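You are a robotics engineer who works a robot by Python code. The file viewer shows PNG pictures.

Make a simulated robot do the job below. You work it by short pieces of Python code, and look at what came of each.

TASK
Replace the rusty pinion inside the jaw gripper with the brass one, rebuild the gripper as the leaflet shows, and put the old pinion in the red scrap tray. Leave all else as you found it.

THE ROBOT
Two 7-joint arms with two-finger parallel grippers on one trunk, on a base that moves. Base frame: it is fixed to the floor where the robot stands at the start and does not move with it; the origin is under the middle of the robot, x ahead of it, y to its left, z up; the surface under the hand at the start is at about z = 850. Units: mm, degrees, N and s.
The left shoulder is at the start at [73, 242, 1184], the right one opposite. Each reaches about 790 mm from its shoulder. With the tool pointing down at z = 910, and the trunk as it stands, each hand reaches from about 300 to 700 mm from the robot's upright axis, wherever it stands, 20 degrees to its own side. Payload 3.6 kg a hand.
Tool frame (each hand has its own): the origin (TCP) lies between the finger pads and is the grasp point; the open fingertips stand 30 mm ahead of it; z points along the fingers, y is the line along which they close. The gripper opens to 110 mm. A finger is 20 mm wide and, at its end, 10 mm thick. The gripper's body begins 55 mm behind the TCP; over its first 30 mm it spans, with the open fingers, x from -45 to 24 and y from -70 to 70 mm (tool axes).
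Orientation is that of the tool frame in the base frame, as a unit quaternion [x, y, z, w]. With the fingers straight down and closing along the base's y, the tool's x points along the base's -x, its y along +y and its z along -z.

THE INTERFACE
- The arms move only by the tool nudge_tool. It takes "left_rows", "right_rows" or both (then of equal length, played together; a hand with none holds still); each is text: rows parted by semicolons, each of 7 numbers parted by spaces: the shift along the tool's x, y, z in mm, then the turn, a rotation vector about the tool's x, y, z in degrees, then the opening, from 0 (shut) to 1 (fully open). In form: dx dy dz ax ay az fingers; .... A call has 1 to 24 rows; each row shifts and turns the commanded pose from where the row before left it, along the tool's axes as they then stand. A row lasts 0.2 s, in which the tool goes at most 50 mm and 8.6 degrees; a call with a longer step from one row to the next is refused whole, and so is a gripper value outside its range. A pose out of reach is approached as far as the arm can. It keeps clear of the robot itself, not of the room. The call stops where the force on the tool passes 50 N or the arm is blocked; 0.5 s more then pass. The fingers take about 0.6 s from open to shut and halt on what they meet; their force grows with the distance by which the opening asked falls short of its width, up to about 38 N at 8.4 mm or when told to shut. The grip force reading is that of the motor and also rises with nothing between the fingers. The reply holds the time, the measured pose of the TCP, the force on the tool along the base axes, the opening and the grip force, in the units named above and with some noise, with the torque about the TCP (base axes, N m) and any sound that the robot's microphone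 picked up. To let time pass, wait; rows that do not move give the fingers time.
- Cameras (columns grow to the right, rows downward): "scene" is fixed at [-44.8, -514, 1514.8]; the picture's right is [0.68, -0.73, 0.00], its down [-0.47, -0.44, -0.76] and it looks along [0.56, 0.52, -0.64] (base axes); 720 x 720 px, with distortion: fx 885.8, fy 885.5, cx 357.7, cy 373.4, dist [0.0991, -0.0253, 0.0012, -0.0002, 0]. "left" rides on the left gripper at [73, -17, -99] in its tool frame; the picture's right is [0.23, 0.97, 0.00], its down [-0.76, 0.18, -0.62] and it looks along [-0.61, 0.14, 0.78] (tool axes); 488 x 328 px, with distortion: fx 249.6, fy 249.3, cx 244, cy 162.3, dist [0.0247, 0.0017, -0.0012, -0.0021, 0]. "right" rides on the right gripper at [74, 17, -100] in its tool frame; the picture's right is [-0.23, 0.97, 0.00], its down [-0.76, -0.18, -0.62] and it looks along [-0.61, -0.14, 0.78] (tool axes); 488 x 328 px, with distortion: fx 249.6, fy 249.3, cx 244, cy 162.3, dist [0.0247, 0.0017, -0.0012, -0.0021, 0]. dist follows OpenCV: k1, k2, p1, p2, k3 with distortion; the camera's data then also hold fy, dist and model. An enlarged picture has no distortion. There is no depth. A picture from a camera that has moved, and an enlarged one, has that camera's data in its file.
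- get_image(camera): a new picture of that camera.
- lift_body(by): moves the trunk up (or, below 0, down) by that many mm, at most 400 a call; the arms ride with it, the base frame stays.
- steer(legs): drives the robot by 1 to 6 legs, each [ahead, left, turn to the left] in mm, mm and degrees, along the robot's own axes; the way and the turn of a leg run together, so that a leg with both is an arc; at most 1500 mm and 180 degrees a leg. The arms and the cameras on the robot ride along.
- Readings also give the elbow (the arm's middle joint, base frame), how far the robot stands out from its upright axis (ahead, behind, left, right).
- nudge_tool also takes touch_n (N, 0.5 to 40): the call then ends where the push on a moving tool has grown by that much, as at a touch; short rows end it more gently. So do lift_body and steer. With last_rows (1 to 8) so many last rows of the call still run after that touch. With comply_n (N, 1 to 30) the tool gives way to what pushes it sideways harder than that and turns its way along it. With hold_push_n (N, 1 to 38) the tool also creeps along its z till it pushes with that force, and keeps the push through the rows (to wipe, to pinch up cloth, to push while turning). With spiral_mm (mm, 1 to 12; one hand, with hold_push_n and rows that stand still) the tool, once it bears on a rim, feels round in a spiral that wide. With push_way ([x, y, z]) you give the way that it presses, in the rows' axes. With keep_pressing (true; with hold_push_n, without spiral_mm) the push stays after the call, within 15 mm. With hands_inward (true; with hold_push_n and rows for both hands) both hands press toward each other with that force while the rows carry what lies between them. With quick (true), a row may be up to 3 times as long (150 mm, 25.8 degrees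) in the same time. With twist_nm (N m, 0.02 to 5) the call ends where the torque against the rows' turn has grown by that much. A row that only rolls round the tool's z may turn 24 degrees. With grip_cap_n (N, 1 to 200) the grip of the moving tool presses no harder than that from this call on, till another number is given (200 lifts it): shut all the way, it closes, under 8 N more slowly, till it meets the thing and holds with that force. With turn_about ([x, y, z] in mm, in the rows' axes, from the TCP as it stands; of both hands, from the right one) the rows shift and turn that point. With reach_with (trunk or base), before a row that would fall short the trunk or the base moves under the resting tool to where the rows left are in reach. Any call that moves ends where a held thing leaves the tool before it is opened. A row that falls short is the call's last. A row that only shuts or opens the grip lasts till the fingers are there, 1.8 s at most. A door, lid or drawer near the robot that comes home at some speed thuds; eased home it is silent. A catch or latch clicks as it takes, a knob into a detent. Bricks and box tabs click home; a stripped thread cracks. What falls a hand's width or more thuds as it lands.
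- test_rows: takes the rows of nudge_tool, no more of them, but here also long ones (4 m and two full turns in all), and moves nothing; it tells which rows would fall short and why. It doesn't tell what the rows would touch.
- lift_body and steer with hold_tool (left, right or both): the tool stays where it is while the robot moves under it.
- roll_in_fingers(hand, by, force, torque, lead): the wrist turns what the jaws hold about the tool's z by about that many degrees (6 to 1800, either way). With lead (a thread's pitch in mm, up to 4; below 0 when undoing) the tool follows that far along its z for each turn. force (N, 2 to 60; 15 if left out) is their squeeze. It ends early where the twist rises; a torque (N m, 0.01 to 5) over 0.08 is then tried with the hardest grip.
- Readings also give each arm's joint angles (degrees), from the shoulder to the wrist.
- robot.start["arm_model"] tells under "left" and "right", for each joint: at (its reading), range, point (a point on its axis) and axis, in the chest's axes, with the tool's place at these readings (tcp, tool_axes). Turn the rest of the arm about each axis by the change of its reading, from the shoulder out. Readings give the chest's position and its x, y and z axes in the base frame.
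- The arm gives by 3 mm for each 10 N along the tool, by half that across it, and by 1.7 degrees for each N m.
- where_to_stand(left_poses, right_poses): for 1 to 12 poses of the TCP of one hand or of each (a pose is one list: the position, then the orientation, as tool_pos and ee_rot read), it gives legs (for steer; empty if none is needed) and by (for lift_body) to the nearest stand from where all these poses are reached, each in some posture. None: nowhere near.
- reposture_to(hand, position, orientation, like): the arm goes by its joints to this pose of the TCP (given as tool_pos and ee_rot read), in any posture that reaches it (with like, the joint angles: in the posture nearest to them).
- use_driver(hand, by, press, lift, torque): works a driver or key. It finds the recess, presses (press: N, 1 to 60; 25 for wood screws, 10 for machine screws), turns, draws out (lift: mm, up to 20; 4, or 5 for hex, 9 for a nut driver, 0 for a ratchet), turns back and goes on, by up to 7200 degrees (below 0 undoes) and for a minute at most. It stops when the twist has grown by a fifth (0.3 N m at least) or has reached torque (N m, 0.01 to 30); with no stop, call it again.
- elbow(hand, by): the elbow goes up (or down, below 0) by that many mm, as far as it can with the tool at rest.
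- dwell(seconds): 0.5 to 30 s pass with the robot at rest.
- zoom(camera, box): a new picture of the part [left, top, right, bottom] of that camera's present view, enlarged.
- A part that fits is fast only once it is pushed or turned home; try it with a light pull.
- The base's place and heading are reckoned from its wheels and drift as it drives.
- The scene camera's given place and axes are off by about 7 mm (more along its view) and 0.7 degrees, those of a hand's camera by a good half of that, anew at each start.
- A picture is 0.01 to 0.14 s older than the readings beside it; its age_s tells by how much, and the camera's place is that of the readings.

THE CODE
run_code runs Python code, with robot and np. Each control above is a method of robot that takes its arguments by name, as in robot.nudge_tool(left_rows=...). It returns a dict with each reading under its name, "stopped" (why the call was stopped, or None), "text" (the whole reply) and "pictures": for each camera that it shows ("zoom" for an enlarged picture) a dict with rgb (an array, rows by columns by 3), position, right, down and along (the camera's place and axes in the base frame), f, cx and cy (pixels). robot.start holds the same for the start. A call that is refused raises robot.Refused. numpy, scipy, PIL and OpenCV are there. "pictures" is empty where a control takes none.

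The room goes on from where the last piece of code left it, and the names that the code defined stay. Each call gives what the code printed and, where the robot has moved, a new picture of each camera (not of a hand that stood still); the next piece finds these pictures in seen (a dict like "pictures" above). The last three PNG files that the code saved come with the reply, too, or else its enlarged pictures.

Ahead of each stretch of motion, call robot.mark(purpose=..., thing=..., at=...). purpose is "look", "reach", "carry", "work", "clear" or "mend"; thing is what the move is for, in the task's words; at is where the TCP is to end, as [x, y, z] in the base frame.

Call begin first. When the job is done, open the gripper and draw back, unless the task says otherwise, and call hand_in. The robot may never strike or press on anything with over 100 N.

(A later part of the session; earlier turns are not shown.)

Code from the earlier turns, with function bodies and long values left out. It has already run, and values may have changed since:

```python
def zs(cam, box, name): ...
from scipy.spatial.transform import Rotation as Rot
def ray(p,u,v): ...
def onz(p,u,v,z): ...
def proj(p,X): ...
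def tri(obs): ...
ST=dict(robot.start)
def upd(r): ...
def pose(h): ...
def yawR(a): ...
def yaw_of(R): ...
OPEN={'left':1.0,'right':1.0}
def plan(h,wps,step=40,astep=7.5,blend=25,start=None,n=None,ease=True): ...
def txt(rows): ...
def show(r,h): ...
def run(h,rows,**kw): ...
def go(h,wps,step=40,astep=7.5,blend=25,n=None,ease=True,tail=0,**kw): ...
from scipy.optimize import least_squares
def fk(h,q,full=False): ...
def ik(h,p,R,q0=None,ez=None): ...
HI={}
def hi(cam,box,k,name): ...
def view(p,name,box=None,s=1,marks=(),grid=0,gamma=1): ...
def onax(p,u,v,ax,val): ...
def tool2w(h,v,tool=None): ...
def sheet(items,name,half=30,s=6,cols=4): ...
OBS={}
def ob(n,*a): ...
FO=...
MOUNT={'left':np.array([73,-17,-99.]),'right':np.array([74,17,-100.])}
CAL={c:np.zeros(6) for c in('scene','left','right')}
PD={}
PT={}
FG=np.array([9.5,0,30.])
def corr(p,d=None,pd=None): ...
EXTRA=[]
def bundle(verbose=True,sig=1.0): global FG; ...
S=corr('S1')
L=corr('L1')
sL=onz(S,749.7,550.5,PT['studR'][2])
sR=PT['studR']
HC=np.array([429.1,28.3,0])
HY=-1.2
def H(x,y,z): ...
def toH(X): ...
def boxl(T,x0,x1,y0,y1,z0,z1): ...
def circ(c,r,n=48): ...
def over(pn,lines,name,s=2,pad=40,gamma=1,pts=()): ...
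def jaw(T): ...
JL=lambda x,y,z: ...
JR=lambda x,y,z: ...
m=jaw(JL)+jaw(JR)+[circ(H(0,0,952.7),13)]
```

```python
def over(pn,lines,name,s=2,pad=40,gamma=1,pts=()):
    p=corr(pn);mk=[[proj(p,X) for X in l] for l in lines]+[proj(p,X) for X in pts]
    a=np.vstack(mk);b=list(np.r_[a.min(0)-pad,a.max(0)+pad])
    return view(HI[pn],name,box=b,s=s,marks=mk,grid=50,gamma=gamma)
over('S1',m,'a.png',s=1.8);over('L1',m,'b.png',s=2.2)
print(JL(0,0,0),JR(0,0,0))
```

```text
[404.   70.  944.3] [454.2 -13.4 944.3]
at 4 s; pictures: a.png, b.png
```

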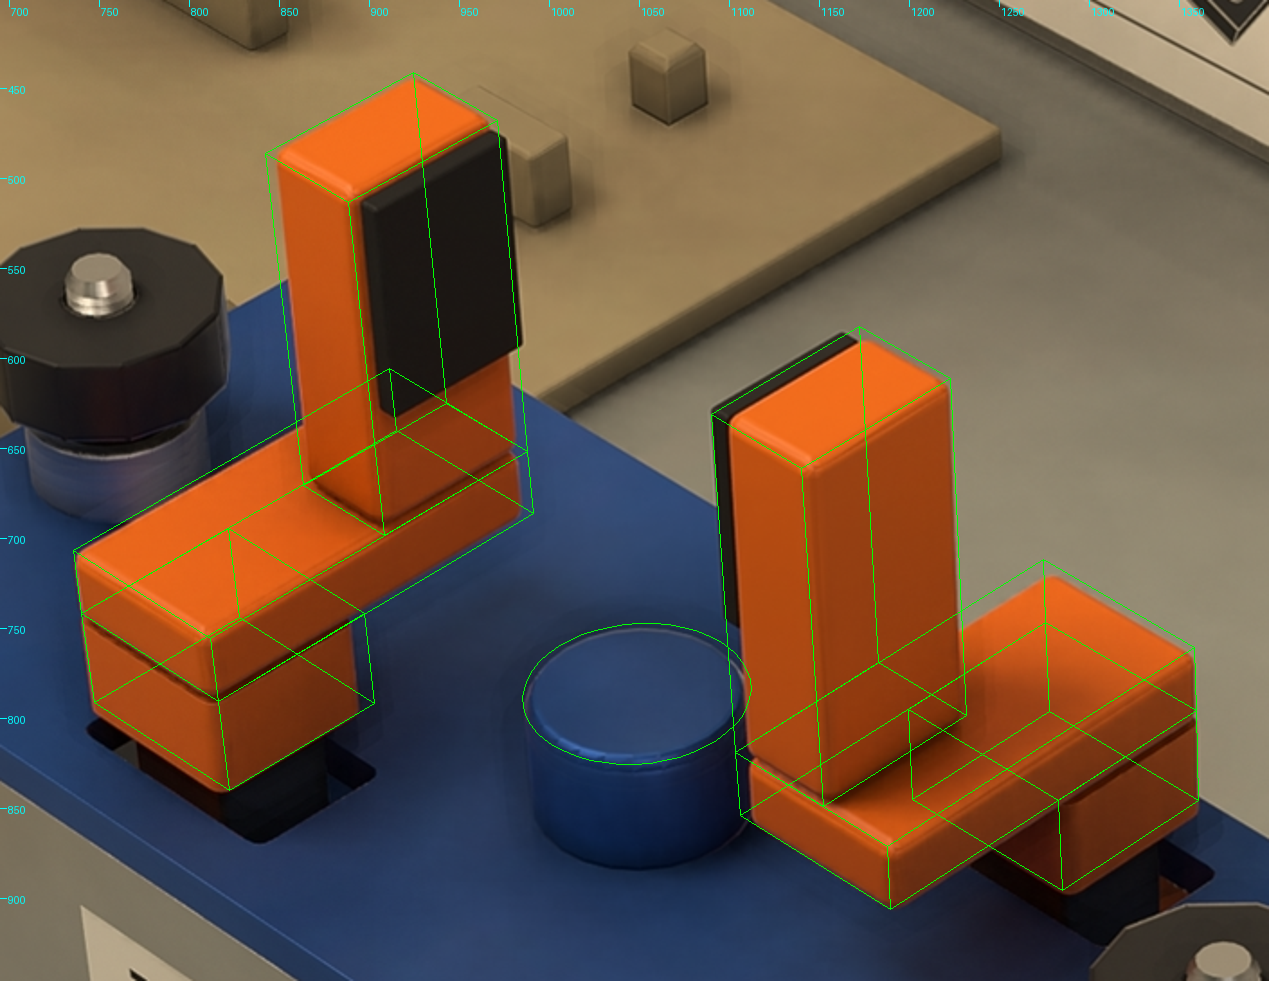

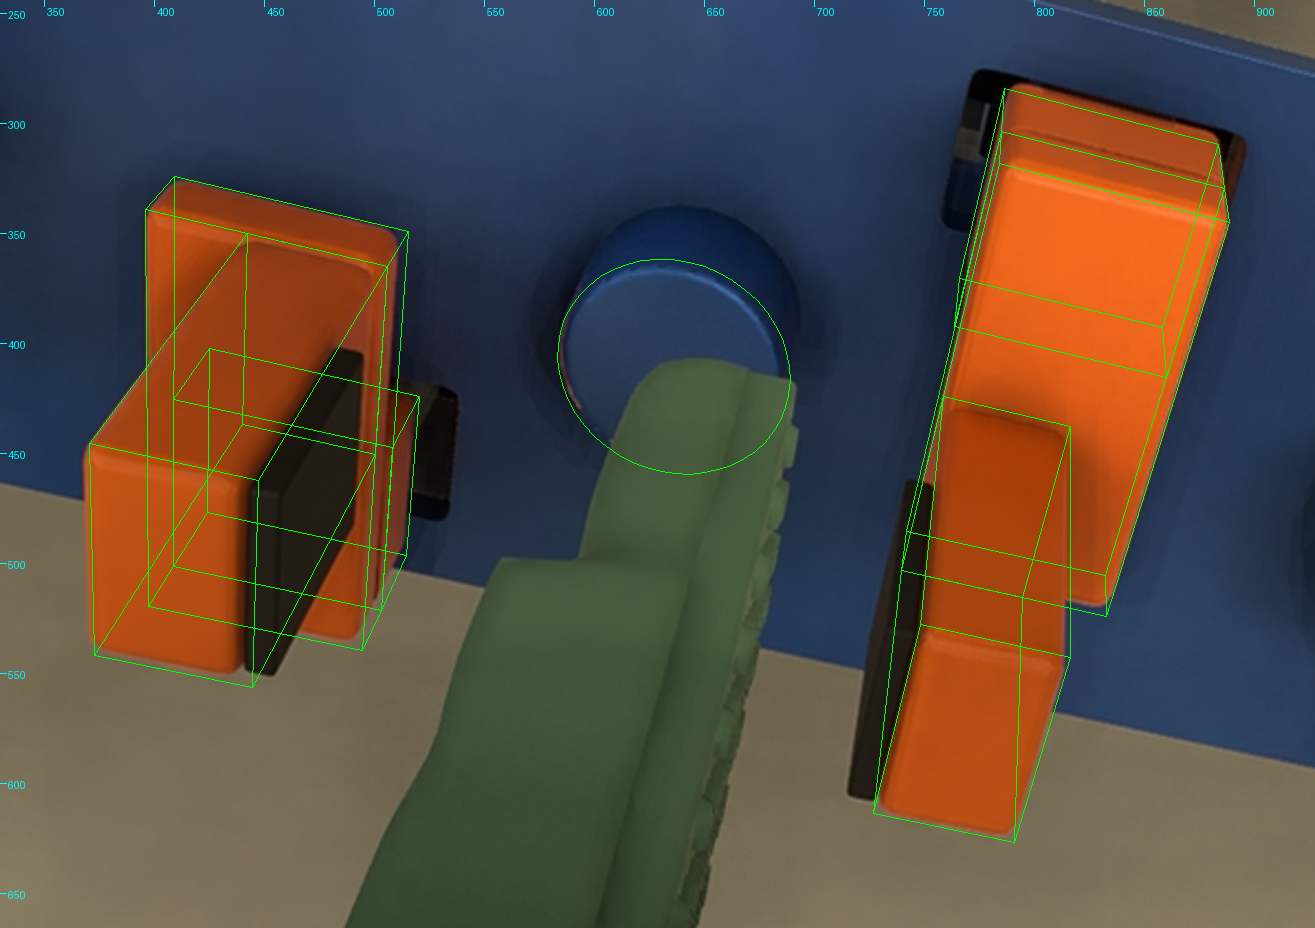

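```python
def jaw(T): return boxl(T,-10,10,-12,12,0,13)+boxl(T,-10,36.5,-12,12,13,22)+boxl(T,16.5,36.5,-11.5,1.7,22,67.5)
JL=lambda x,y,z:H(x-26.5,y+41.2,z+944.3);JR=lambda x,y,z:H(26.5-x,-y-41.7,z+944.3)
g=JL(0,0,0);g[2]=978
robot.mark(purpose='reach',thing='left jaw of the gripper',at=list(g))
r=go('left',[([g[0],g[1],1030],yawR(HY),38),(g,None,38)],step=25,touch_n=8)
print(g)
p=hi('left',[120,0,380,190],4,'L2');over('L2',jaw(JL)+[circ(H(0,0,952.7),12)],'a.png',s=1.3,pad=150)
p=hi('scene',[190,250,310,370],6,'S3');view(p,'b.png',s=1.3)
```

```text
t 8.7 stop None left pos [404.9, 66.9, 976.8] yaw -1.3 z [  -0.2   -0.2 -100. ] F [-0.1, -0.1, 0.6] M [-0.05, 0.0, 0.03] w 38.1 g 0.0
    left joints allow a turn about the tool's z of: [320.0, -100.0]
[403.5  70.  978. ]
at 9 s; pictures: scene, left, a.png, b.png
```

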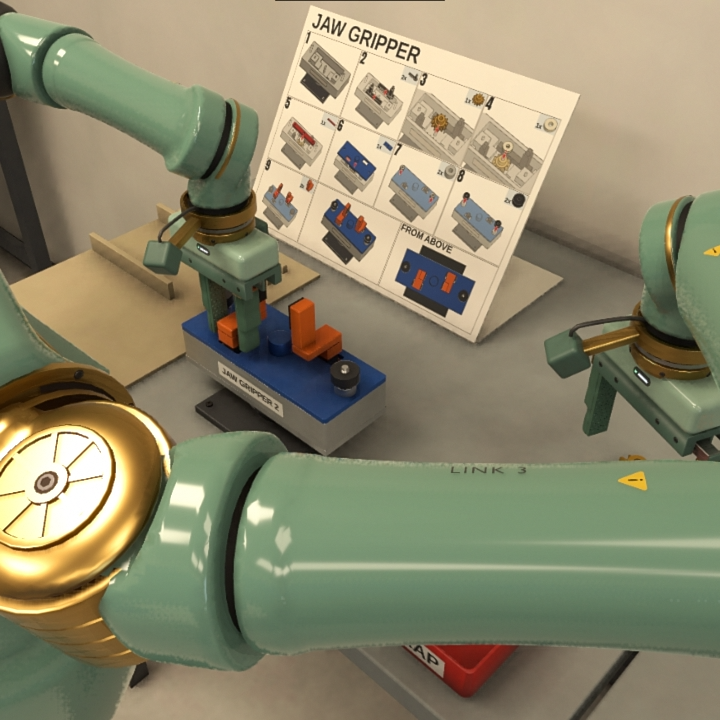

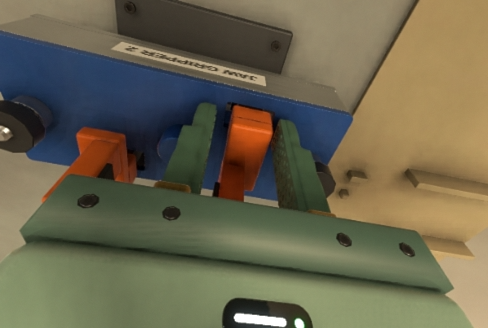

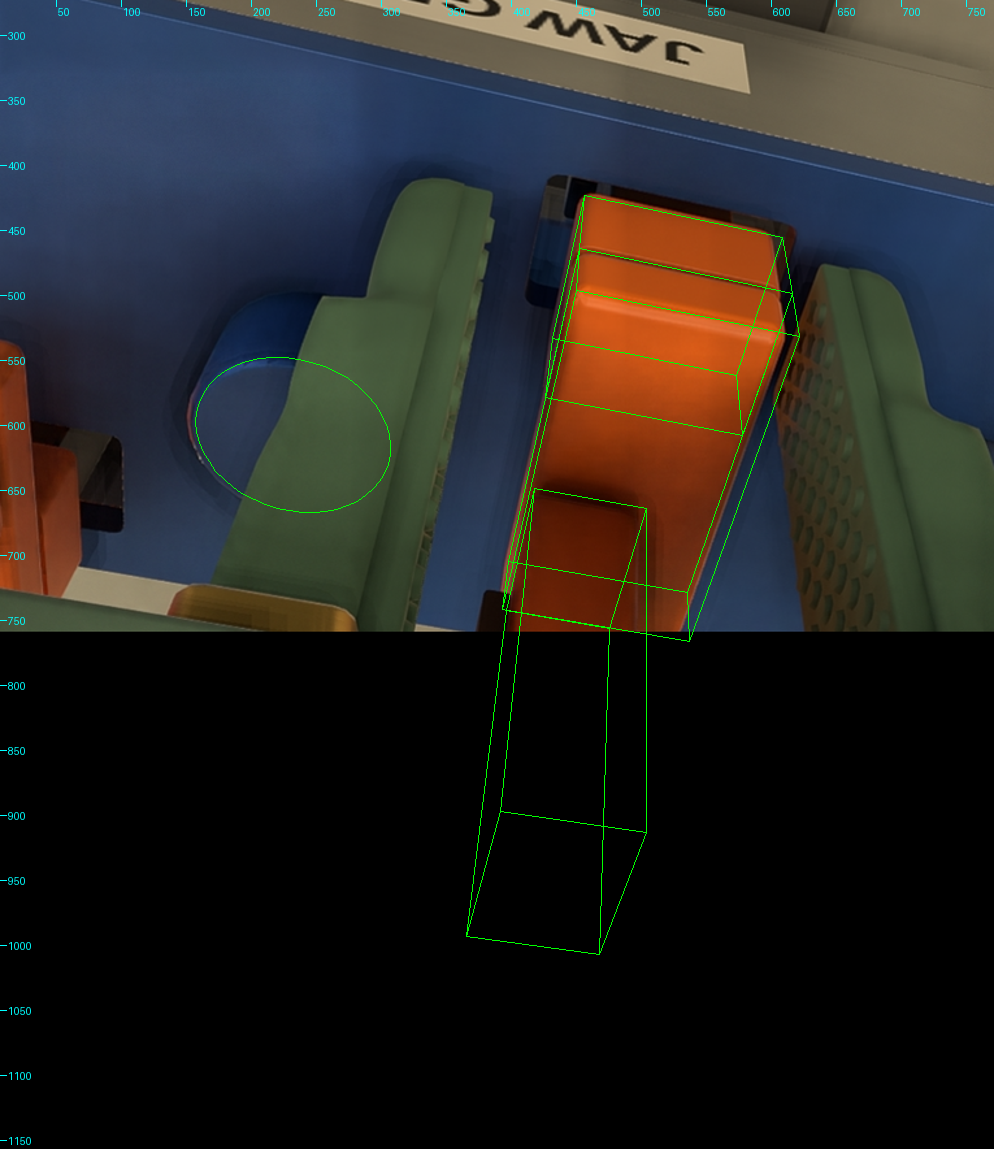

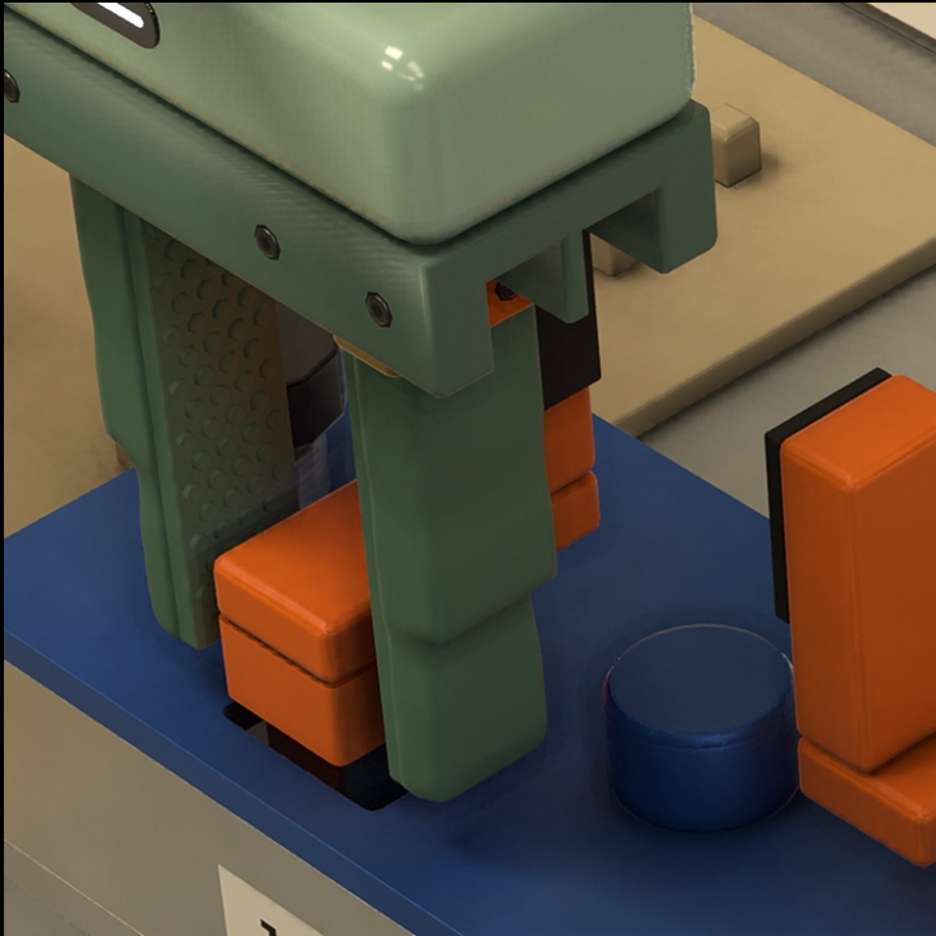

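```python
print(ST['left_joint angles'],ST['chest position'],ST['chest axes'],ST['robot x, y, heading'],ST['right_tool_pos'])
print(tool2w('left',MOUNT['left']),HI['L2']['position'],HI['L2']['sd'])
r=upd(robot.dwell(seconds=0.5));show(r,'left');print(r['left_joint angles'],r['chest position'],r['right_tool_pos'])
print(fk('left',r['left_joint angles'])[0])
p=hi('left',[0,0,488,200],4,'L2');view(p,'a.png',s=.75,grid=100)
def predict(pn,names): 
    p=corr(pn);return [(pn,*proj(p,PT[n]),n) for n in names]
sheet(predict('L2',['studR','bolt','labTL','labTR','labBL','labBR','peg2','blk2','rail2end']),'b.png',half=25,s=6,cols=5)
```

```text
[98.5, 26.6, -92.8, 114.7, 122.2, -105.6, 120.3] [53.9, -0.7, 1184.9] [[0.9888, 0.0, -0.1495], [0.0, 1.0, 0.0002], [0.1495, -0.0002, 0.9888]] [0.6, -0.3, -0.0] [485.4, -346.9, 1002.3]
[ 331.7   51.7 1076. ] [ 331.9   52.9 1075.8] [0. 0. 0.]
t 9.2 stop None left pos [404.9, 67.3, 976.8] yaw -1.3 z [  -0.2   -0.4 -100. ] F [0.0, -1.1, -0.2] M [-0.03, -0.04, 0.01] w 38.1 g 0.0
[98.5, 26.6, -92.8, 114.8, 122.2, -105.6, 120.3] [53.9, -0.5, 1184.9] [485.4, -346.9, 1002.3]
[402.8  67.3 977.1]
at 9 s; pictures: scene, a.png, b.png
```

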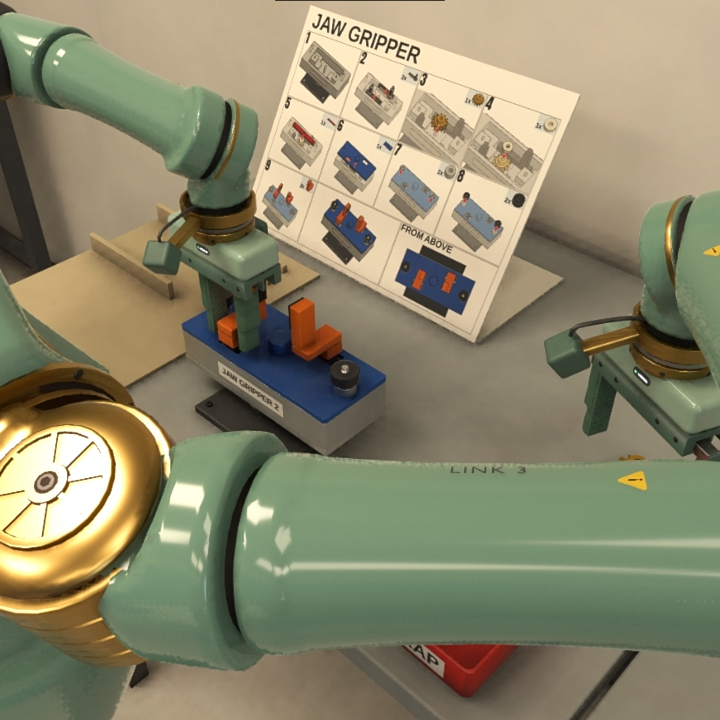

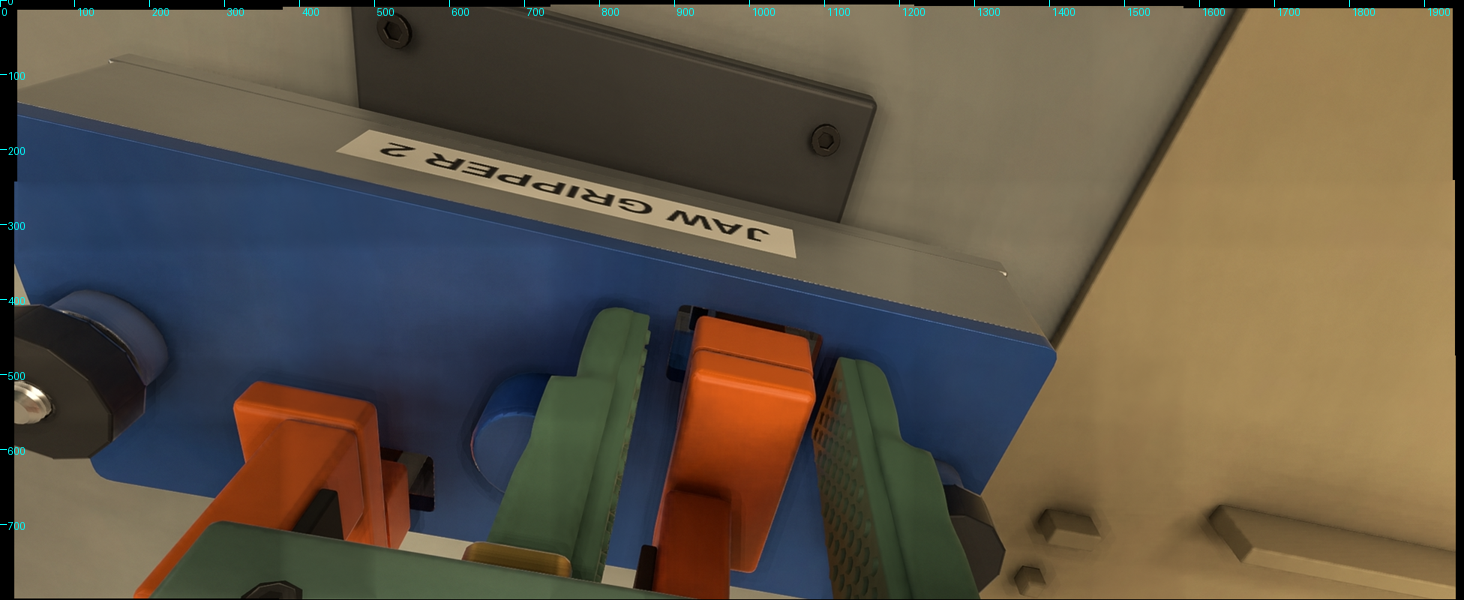

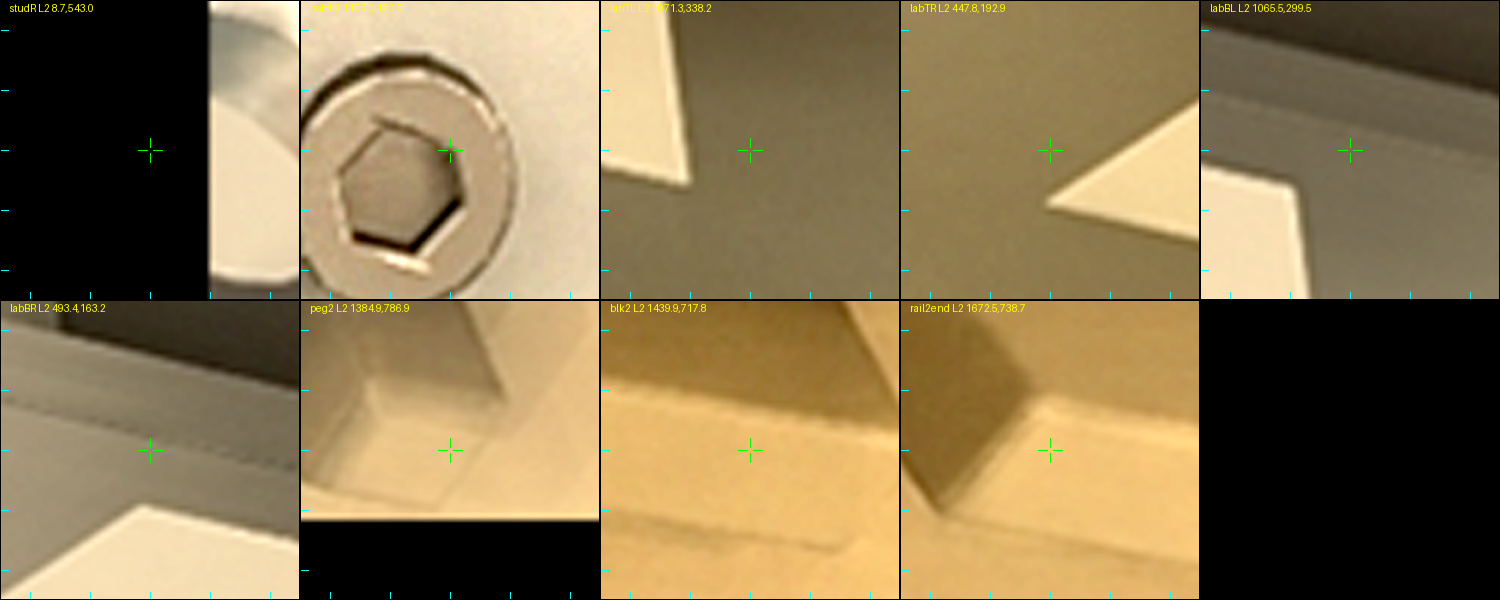

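```python
def adj(pn,d,s=6):
    p=corr(pn)
    for n,(du,dv) in d.items():
        u,v=proj(p,PT[n]);ob(n,pn,u+du/s,v+dv/s)
adj('L2',dict(bolt=(-50,36),labTL=(-59,35),labTR=(-7,53),labBL=(-55,37),labBR=(-9,54),peg2=(-38,10),rail2end=(-61.5,3)))
ob('studL','S1',749.7,550.5)
bundle()
sheet([('L1',505,30,'bolt2'),('L2',527,42,'bolt2'),('L2',867,421,'f'),('L2',1123,478,'f'),('L2',1083,580,'f'),('L1',691,418,'f'),('L1',977,480,'f'),('L1',937,583,'f'),
('L0',220,369,'f'),('L0',220,482,'f'),('L0',932,524,'f'),('L0',885,617,'f'),('S2',212,472,'f'),('S2',300.7,425.7,'f'),('S2',390,575.7,'f')],'a.png',half=25,s=6,cols=5)
```

```text
cost 24.8 n 56
scene [-1.51, 2.88, -6.23, -0.2, 0.68, 0.49]
left [0.36, -1.04, -11.13, -0.52, -0.36, -0.26]
right [0.75, 2.76, 1.01, -0.07, 0.01, -0.04]
finger [ 9.8 -1.2 30.2]
big [('finger-11', 'L0', [-2.9, -1.0]), ('finger1-1', 'L1', [1.8, 4.4]), ('finger11', 'L1', [-2.1, 2.4]), ('finger11', 'S2', [-4.5, 0.2])]
studR [428.  -66.5 967.3] [0.6 0.6 1. ]
bolt [373.3  86.4 863.5] [0.6 0.5 1.3]
labTL [385.8  78.2 920.4] [0.5 0.4 1.1]
labTR [384.  -21.6 919.9] [0.5 0.5 1. ]
labBL [385.8  78.2 902.3] [0.5 0.4 1.1]
labBR [384.  -21.5 901.9] [0.5 0.6 1. ]
peg1 [614.1 219.4 867.1] [1.1 0.9 1.4]
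peg2 [524.9 221.3 866. ] [0.9 0.7 1.3]
blk2 [492.2 221.6 868.7] [0.9 0.7 1.4]
matFR [643.  179.1 855.8] [1.1 1.  1.4]
rail2end [475.2 277.1 881.4] [0.8 0.7 1.2]
rail1end [585.4 275.4 881.4] [1.  0.9 1.5]
at 9 s; pictures: a.png
```

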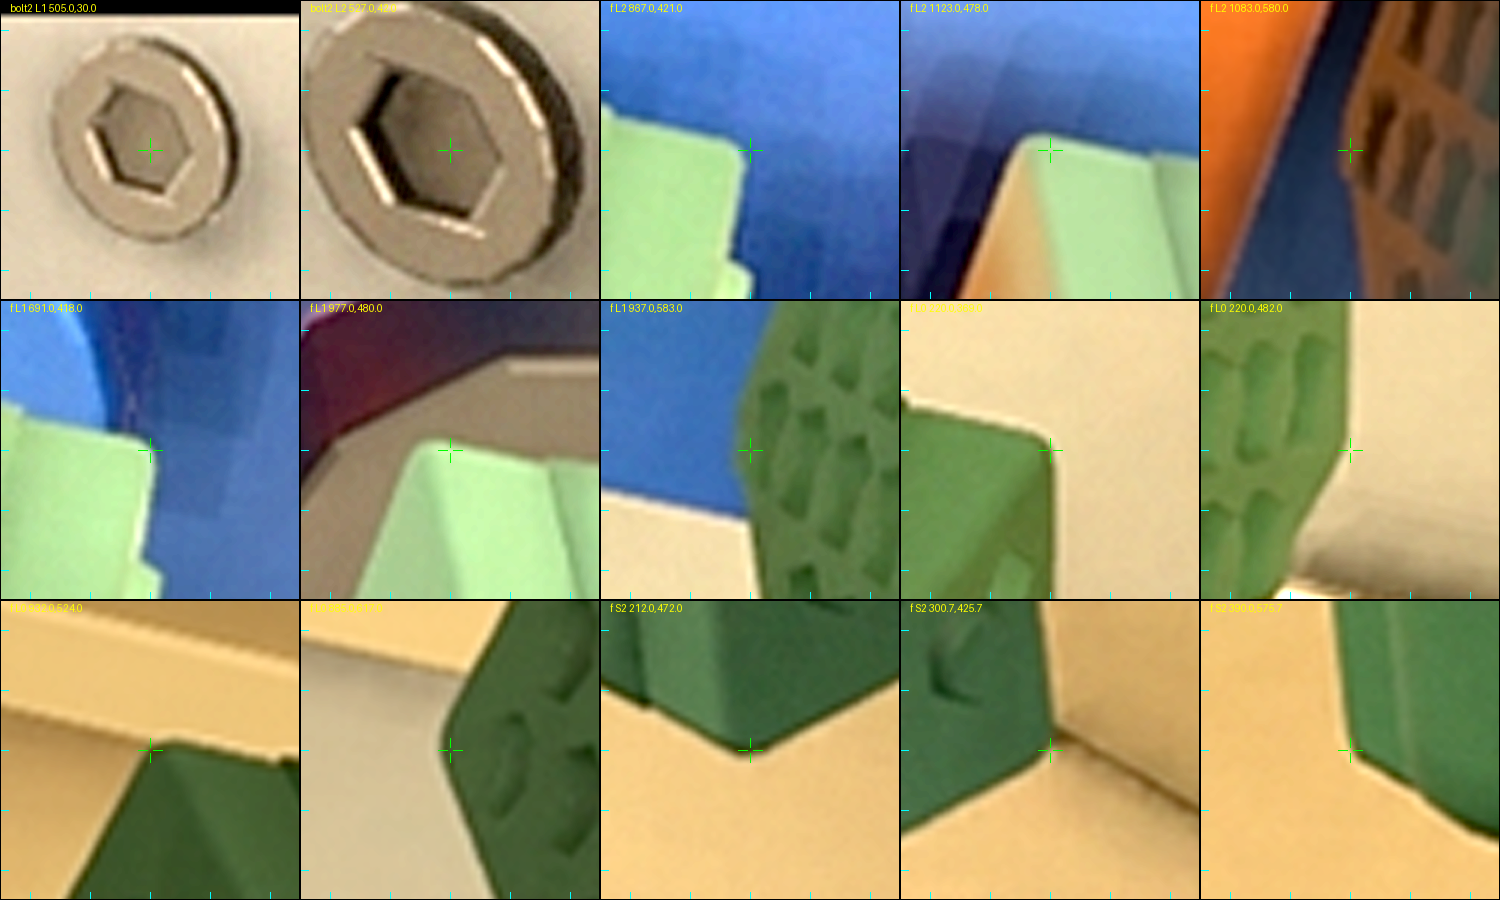

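```python
FO[:]=[('L0','left','L0',110,1,-1,221,367.3),('L0','left','L0',110,-1,-1,219.7,482),('L0','left','L0',110,1,1,932,521.5),('L0','left','L0',110,-1,1,882.6,615.5),
('L1','left','L1',42.2,1,-1,692.8,417),('L1','left','L1',42.2,1,1,972,477.5),('L1','left','L1',42.2,-1,1,934,580),
('L2','left','L2',38.1,1,-1,866.5,420),('L2','left','L2',38.1,1,1,1118,474.5),('L2','left','L2',38.1,-1,1,1081,576),
('S2','left','L1',42.2,1,1,211.7,474),('S2','left','L1',42.2,-1,1,301.3,426.3),('S2','left','L1',42.2,1,-1,390,576.7),
('R1','right','R1',110,1,-1,195.5,261),('R1','right','R1',110,-1,-1,251,364),('R1','right','R1',110,1,1,963,96),('R1','right','R1',110,-1,1,964,226)]
ob('bolt2','L1',503.3,28.4,'L2',523.3,41.3)
CAL={c:np.r_[CAL[c][:6],0] for c in CAL}
def corr(p,d=None,pd=None):
    if isinstance(p,str):
        pd=PD.get(p) if pd is None else pd;p=HI[p]
    d=CAL[p['cam']] if d is None else d
    k=1+d[6]/100;d=d[:6]
    if pd is not None: d=d+pd
    A=np.array([p['right'],p['down'],p['along']]).T
    U,_,Vt=np.linalg.svd(A);A=U@Vt
    B=A@Rot.from_rotvec(d[3:],degrees=True).as_matrix()
    q=dict(p);q.update(position=p['position']+A@d[:3],right=B[:,0],down=B[:,1],along=B[:,2],f=p['f']*k);return q
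def bundle(verbose=True,sig=1.0,sf=1.0):
    global FG
    names=[n for n in OBS if len(OBS[n])>=2]
    pics=sorted({k for n in names for k in OBS[n]}|{f[0] for f in FO});hp=[k for k in pics if HI[k]['cam']!='scene']
    X0=[tri([(corr(k),*uv) for k,uv in OBS[n].items()])[0] for n in names]
    x0=np.concatenate([CAL['scene'],CAL['left'],CAL['right'],FG,np.zeros(6*len(hp)),np.ravel(X0)])
    def un(x):
        cal=dict(scene=x[:7],left=x[7:14],right=x[14:21]);pd={k:x[24+6*i:30+6*i] for i,k in enumerate(hp)}
        return cal,x[21:24],pd,dict(zip(names,x[24+6*len(hp):].reshape(-1,3)))
    def f(x,lab=None):
        cal,fg,pd,X=un(x);C={k:corr(HI[k],cal[HI[k]['cam']],pd.get(k)) for k in pics};e=[]
        for n in names:
            for k,uv in OBS[n].items():
                r=proj(C[k],X[n])-uv;e+=list(r/sig)
                if lab is not None: lab.append((n,k,r))
        for k,h,tk,w,sx,sy,u,v in FO:
            Ck=C[k] if HI[k]['cam']!=h else corr(HI[k],cal[h])
            r=proj(Ck,tool2w(h,[sx*fg[0],sy*(w/2-fg[1]),fg[2]],HI[tk]['tool']))-(u,v);e+=list(r/2)
            if lab is not None: lab.append(('finger%d%d'%(sx,sy),k,r))
        for g in EXTRA: e+=list(np.atleast_1d(g(X)))
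        e+=list(cal['scene']/[4,4,10,.45,.45,.45,sf])+list(cal['left']/[2.3,2.3,6,.3,.3,.3,sf])+list(cal['right']/[2.3,2.3,6,.3,.3,.3,sf])+list((fg-[10,0,30])/[.7,1.5,.7])
        for k in hp: e+=list(pd[k]/[.2,.2,.2,.06,.06,.06])
        return np.array(e)
    s=least_squares(f,x0,loss='soft_l1',f_scale=2);cal,fg,pd,X=un(s.x);CAL.update(cal);FG=fg;PD.update(pd);PT.update(X)
    cov=np.linalg.inv(s.jac.T@s.jac);sd=np.sqrt(np.diag(cov));SC,_,_,SX=un(sd)
    lab=[];f(s.x,lab)
    print('cost',round(s.cost,1),'n',len(s.fun)-len(x0));[print(c,np.round(CAL[c],2).tolist(),np.round(SC[c],2).tolist()) for c in CAL];print('finger',fg)
    print('big',[(n,k,np.round(r,1).tolist()) for n,k,r in lab if np.linalg.norm(r)>2.5])
    if verbose:
        for n in names: print(n,X[n],SX[n])
bundle(sf=0.01,verbose=False);bundle(sf=1.0)
print({k:np.round(v,2).tolist() for k,v in PD.items()})
```

```text
cost 30.4 n 63
scene [-3.17, 2.93, -5.79, -0.17, 0.79, 0.43, 0.0] [2.33, 2.29, 3.53, 0.15, 0.16, 0.14, 0.01]
left [0.43, -0.83, -10.79, -0.58, -0.41, -0.23, 0.0] [0.56, 0.66, 0.91, 0.19, 0.18, 0.11, 0.01]
right [0.78, 2.71, 1.58, -0.09, -0.01, -0.04, 0.0] [0.83, 0.86, 0.85, 0.29, 0.27, 0.15, 0.01]
finger [ 9.9 -0.9 30.1]
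big [('finger1-1', 'L0', [0.9, -3.1]), ('finger11', 'L0', [0.3, -3.2]), ('finger1-1', 'L1', [2.1, 2.7]), ('finger1-1', 'L2', [-6.0, 1.6]), ('finger11', 'L2', [-2.6, 1.7]), ('finger-11', 'L2', [-2.5, 2.0]), ('finger11', 'S2', [-3.2, 0.1])]
cost 28.7 n 63
scene [-3.78, 1.39, -7.57, -0.26, 0.8, 0.43, 0.44] [2.5, 2.52, 7.34, 0.16, 0.17, 0.14, 0.72]
left [0.25, -0.55, -12.16, -0.46, -0.34, -0.24, 1.01] [0.57, 0.66, 1.21, 0.19, 0.18, 0.11, 0.57]
right [0.78, 2.67, 1.51, -0.09, -0.01, -0.04, 0.14] [0.83, 0.87, 1.62, 0.29, 0.27, 0.15, 0.96]
finger [ 9.9 -0.8 30.2]
big [('finger1-1', 'L0', [1.2, -3.2]), ('finger11', 'L0', [0.3, -3.1]), ('finger1-1', 'L1', [2.4, 2.6]), ('finger1-1', 'L2', [-5.8, 1.6]), ('finger11', 'L2', [-2.8, 1.7]), ('finger-11', 'L2', [-2.7, 2.0]), ('finger11', 'S2', [-3.3, -0.1])]
studR [428.3 -65.8 967.4] [0.5 0.7 0.9]
bolt [374.1  86.6 863.5] [0.6 0.5 1.2]
labTL [386.4  78.3 920.4] [0.5 0.4 1.1]
labTR [384.5 -21.1 920.2] [0.5 0.5 1. ]
labBL [386.5  78.4 902.3] [0.5 0.4 1.1]
labBR [384.5 -21.  902.1] [0.5 0.6 1. ]
peg1 [615.2 219.8 866. ] [1.1 0.9 1.5]
peg2 [526.3 221.6 864.6] [0.9 0.7 1.5]
blk2 [493.5 221.8 867.2] [0.9 0.7 1.6]
matFR [644.1 179.7 854.7] [1.1 1.  1.6]
rail2end [476.3 277.2 880.4] [0.8 0.7 1.3]
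rail1end [586.6 275.7 880.3] [1.1 0.9 1.6]
bolt2 [372.2 -28.9 862.1] [0.8 1.1 3.1]
{'L0': [0.04, -0.02, -0.01, 0.01, 0.02, 0.01], 'L1': [-0.15, 0.05, 0.11, -0.05, -0.07, -0.04], 'R1': [-0.0, 0.0, -0.0, 0.0, 0.0, 0.0], 'L2': [0.22, -0.05, -0.18, 0.03, 0.07, 0.03]}
at 9 s; pictures: none, as the robot has not moved
```

```python
bundle(sf=0.5,verbose=False)
S=corr('S1');sR=PT['studR'];sL=onz(S,749.7,550.5,sR[2]);print(sL,sR,(sL+sR)/2,np.degrees(np.arctan2(-(sL-sR)[0],(sL-sR)[1])))
c=[tri([(S,1274,1200),(corr('L1'),174,82)])[0],tri([(S,560,722),(corr('L1'),1103,327)])[0],tri([(S,1582,977),(corr('L1'),222,440)])[0]];print(c,(c[1]+c[2])/2)
HC=np.r_[(sL+sR)[:2]/2,0];HY=-1.15
m=jaw(JL)+[circ(H(0,0,952.7),12)]
over('L2',m[:12]+m[-1:],'a.png',s=2.5);over('S1',m+jaw(JR),'b.png',s=1.8)
print(JL(0,0,0),pose('left')[0])
```

```text
cost 29.6 n 63
scene [-3.59, 2.02, -5.95, -0.22, 0.8, 0.43, 0.15] [2.42, 2.43, 5.38, 0.16, 0.17, 0.14, 0.45]
left [0.34, -0.68, -11.55, -0.51, -0.37, -0.23, 0.55] [0.57, 0.66, 1.11, 0.19, 0.18, 0.11, 0.45]
right [0.78, 2.69, 1.59, -0.09, -0.01, -0.04, 0.04] [0.83, 0.87, 1.11, 0.29, 0.27, 0.15, 0.5]
finger [ 9.9 -0.9 30.1]
big [('finger1-1', 'L0', [1.1, -3.1]), ('finger11', 'L0', [0.2, -3.2]), ('finger1-1', 'L1', [2.2, 2.6]), ('finger1-1', 'L2', [-5.9, 1.6]), ('finger11', 'L2', [-2.7, 1.7]), ('finger-11', 'L2', [-2.6, 2.0]), ('finger11', 'S2', [-3.3, -0.0])]
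[431.9 120.5 967.5] [428.3 -66.  967.5] [430.1  27.2 967.5] -1.1067634180377561
[array([384.3, -80.8, 937. ]), array([388.9, 137.7, 936.5]), array([472.6, -81.8, 937.8])] [430.7  27.9 937.1]
[404.4  68.9 944.3] [404.9  67.3 976.8]
at 9 s; pictures: a.png, b.png
```

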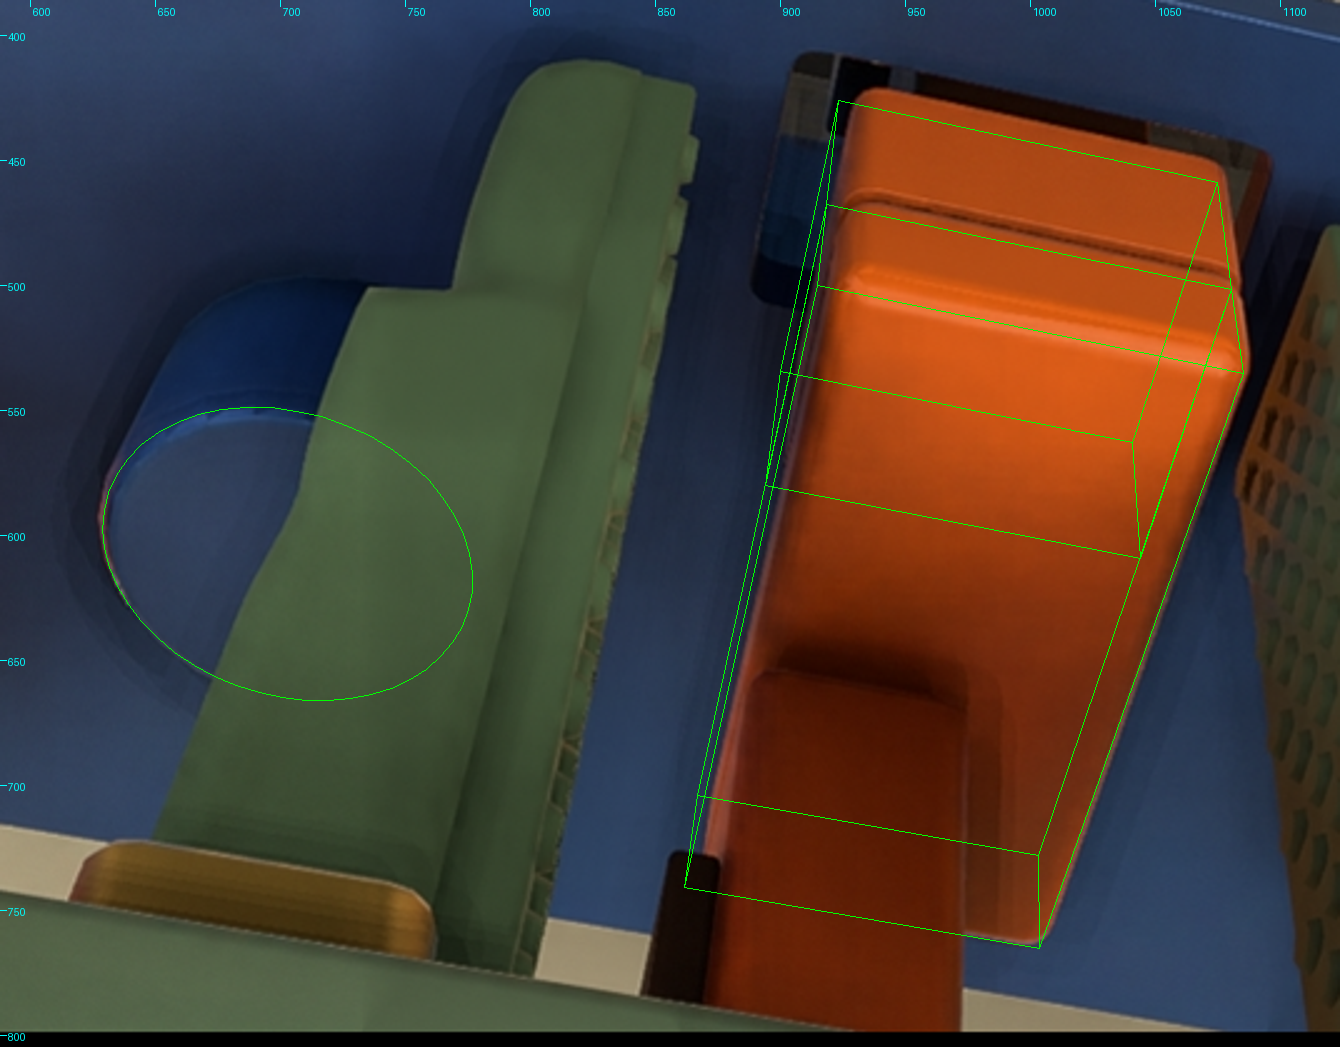

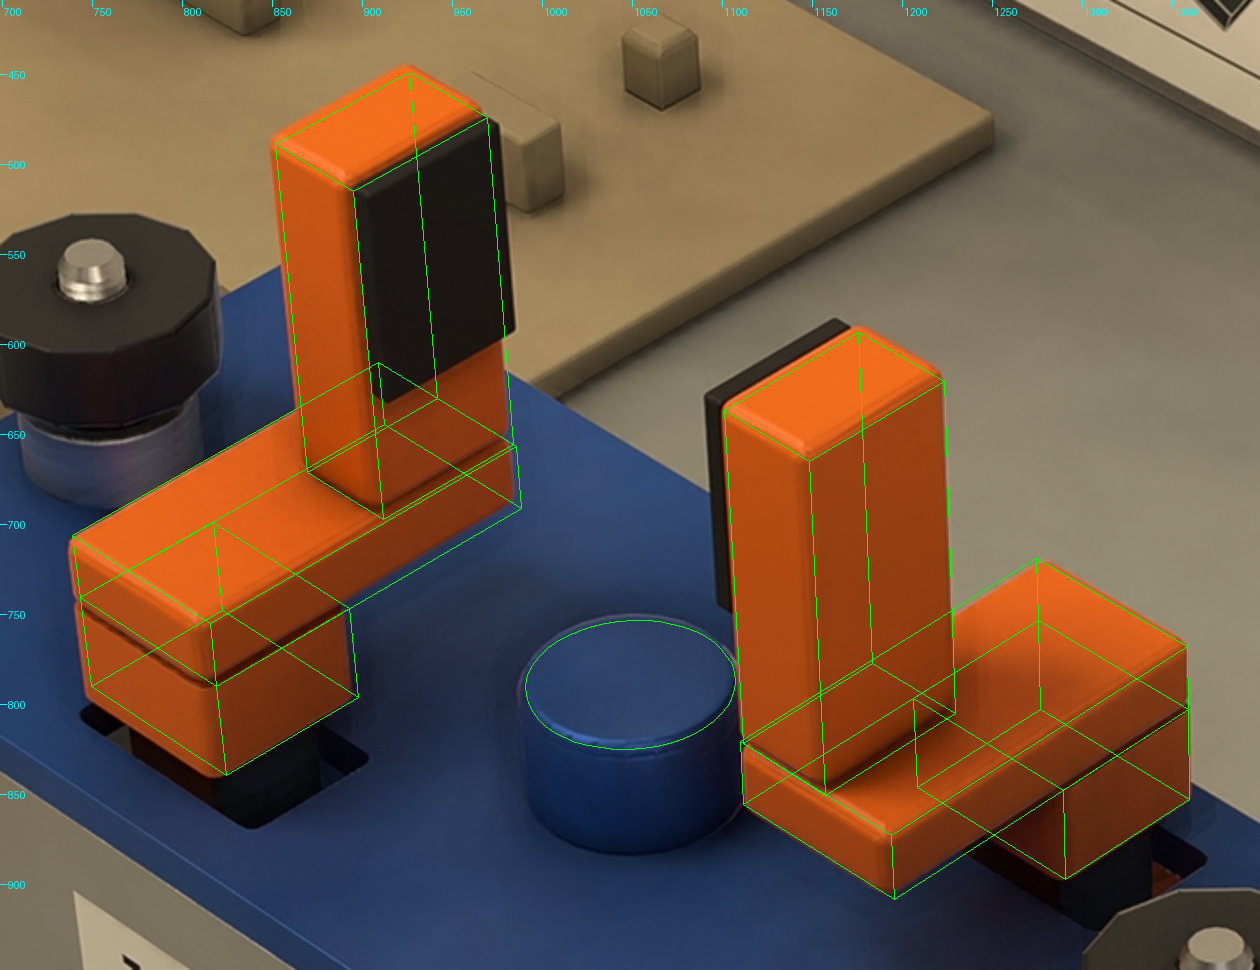

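```python
def hold(h,o=None,n=1,**kw):
    return run(h,[[0]*6+[OPEN[h] if o is None else o/110.]]*n,**kw)
rows=plan('left',[([404.4,69.5,977.3],yawR(HY),31)],n=2,ease=False)+[[0]*6+[0]]+[[0]*6+[0]]*2
r=run('left',rows)
GR={'jawL':pose('left')}
p=hi('left',[120,40,380,190],4,'L3');view(p,'a.png',s=1.2,grid=50)
```

```text
t 10.8 stop None left pos [404.0, 69.4, 978.3] yaw -1.1 z [   0.2    0.4 -100. ] F [-2.0, 1.1, 0.9] M [0.08, 0.05, -0.03] w 23.1 g 37.9
    left joints allow a turn about the tool's z of: [320.0, -100.0]
at 11 s; pictures: scene, left, a.png
```

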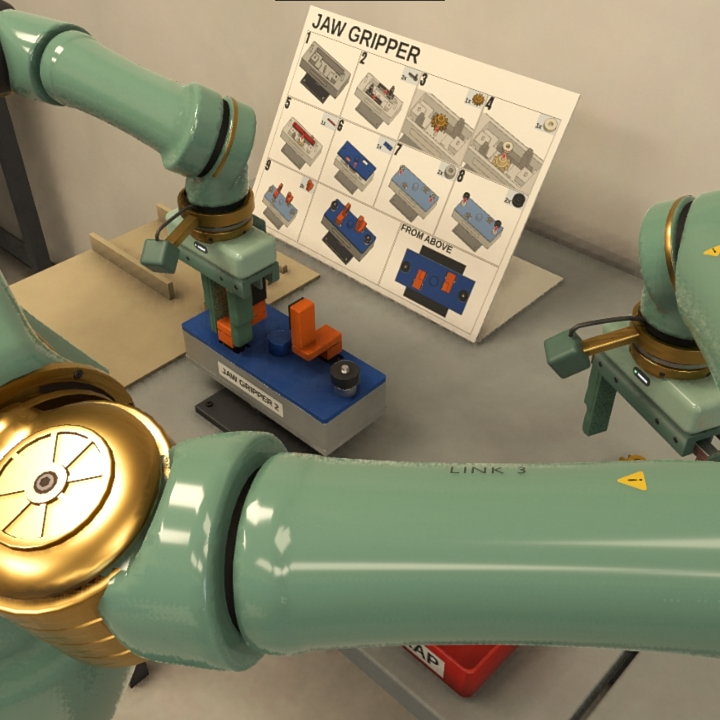

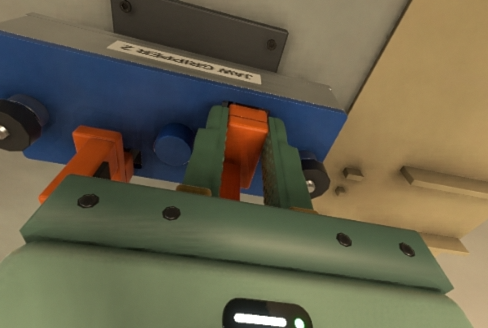

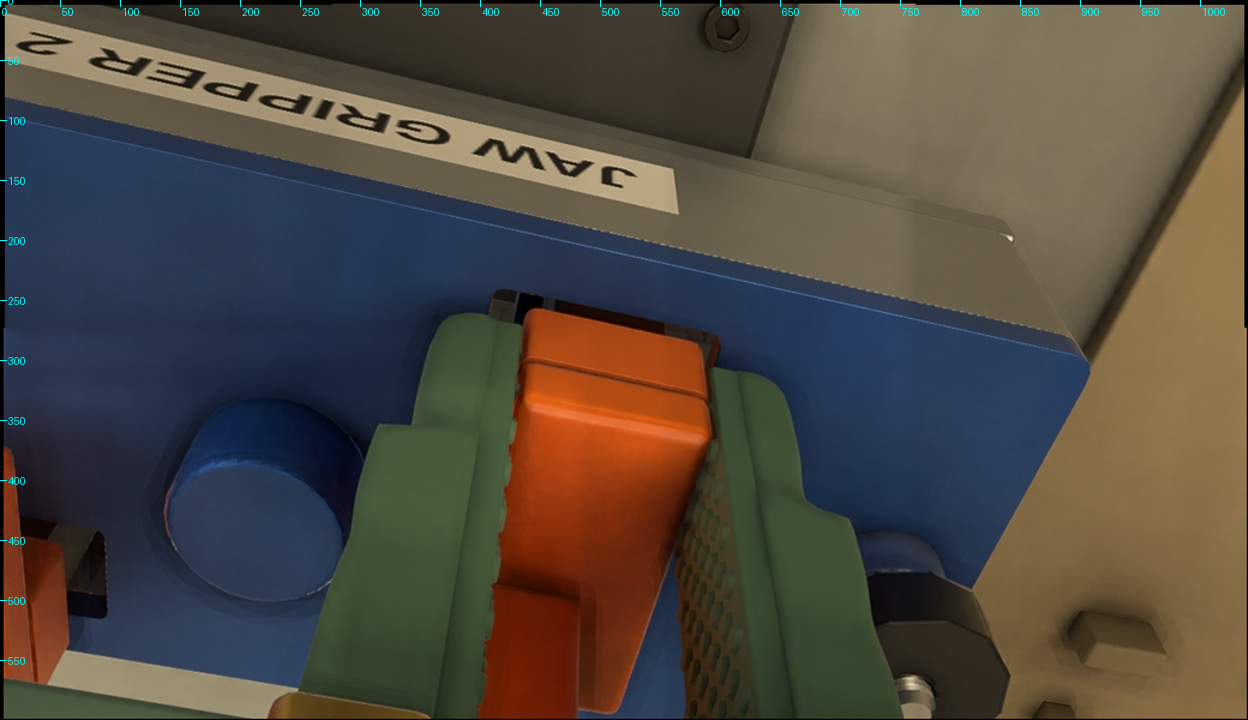

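```python
p0,R_=pose('left')
robot.mark(purpose='work',thing='left jaw of the gripper',at=list(p0+[0,0,24]))
r=go('left',[(p0+[0,0,24],None,None)],step=4,touch_n=30)
p=hi('left',[120,0,380,190],4,'L4');view(p,'a.png',s=1.2,grid=50)
p=hi('scene',[190,250,310,370],6,'S4');view(p,'b.png',s=1.3,grid=50)
```

```text
t 12.5 stop None left pos [403.5, 70.9, 1001.7] yaw -1.1 z [   0.4    0.2 -100. ] F [1.0, 0.1, 0.4] M [0.01, 0.06, 0.01] w 23.1 g 37.8
    left joints allow a turn about the tool's z of: [330.0, -100.0] | heard: pop
at 13 s; pictures: scene, left, a.png, b.png
```

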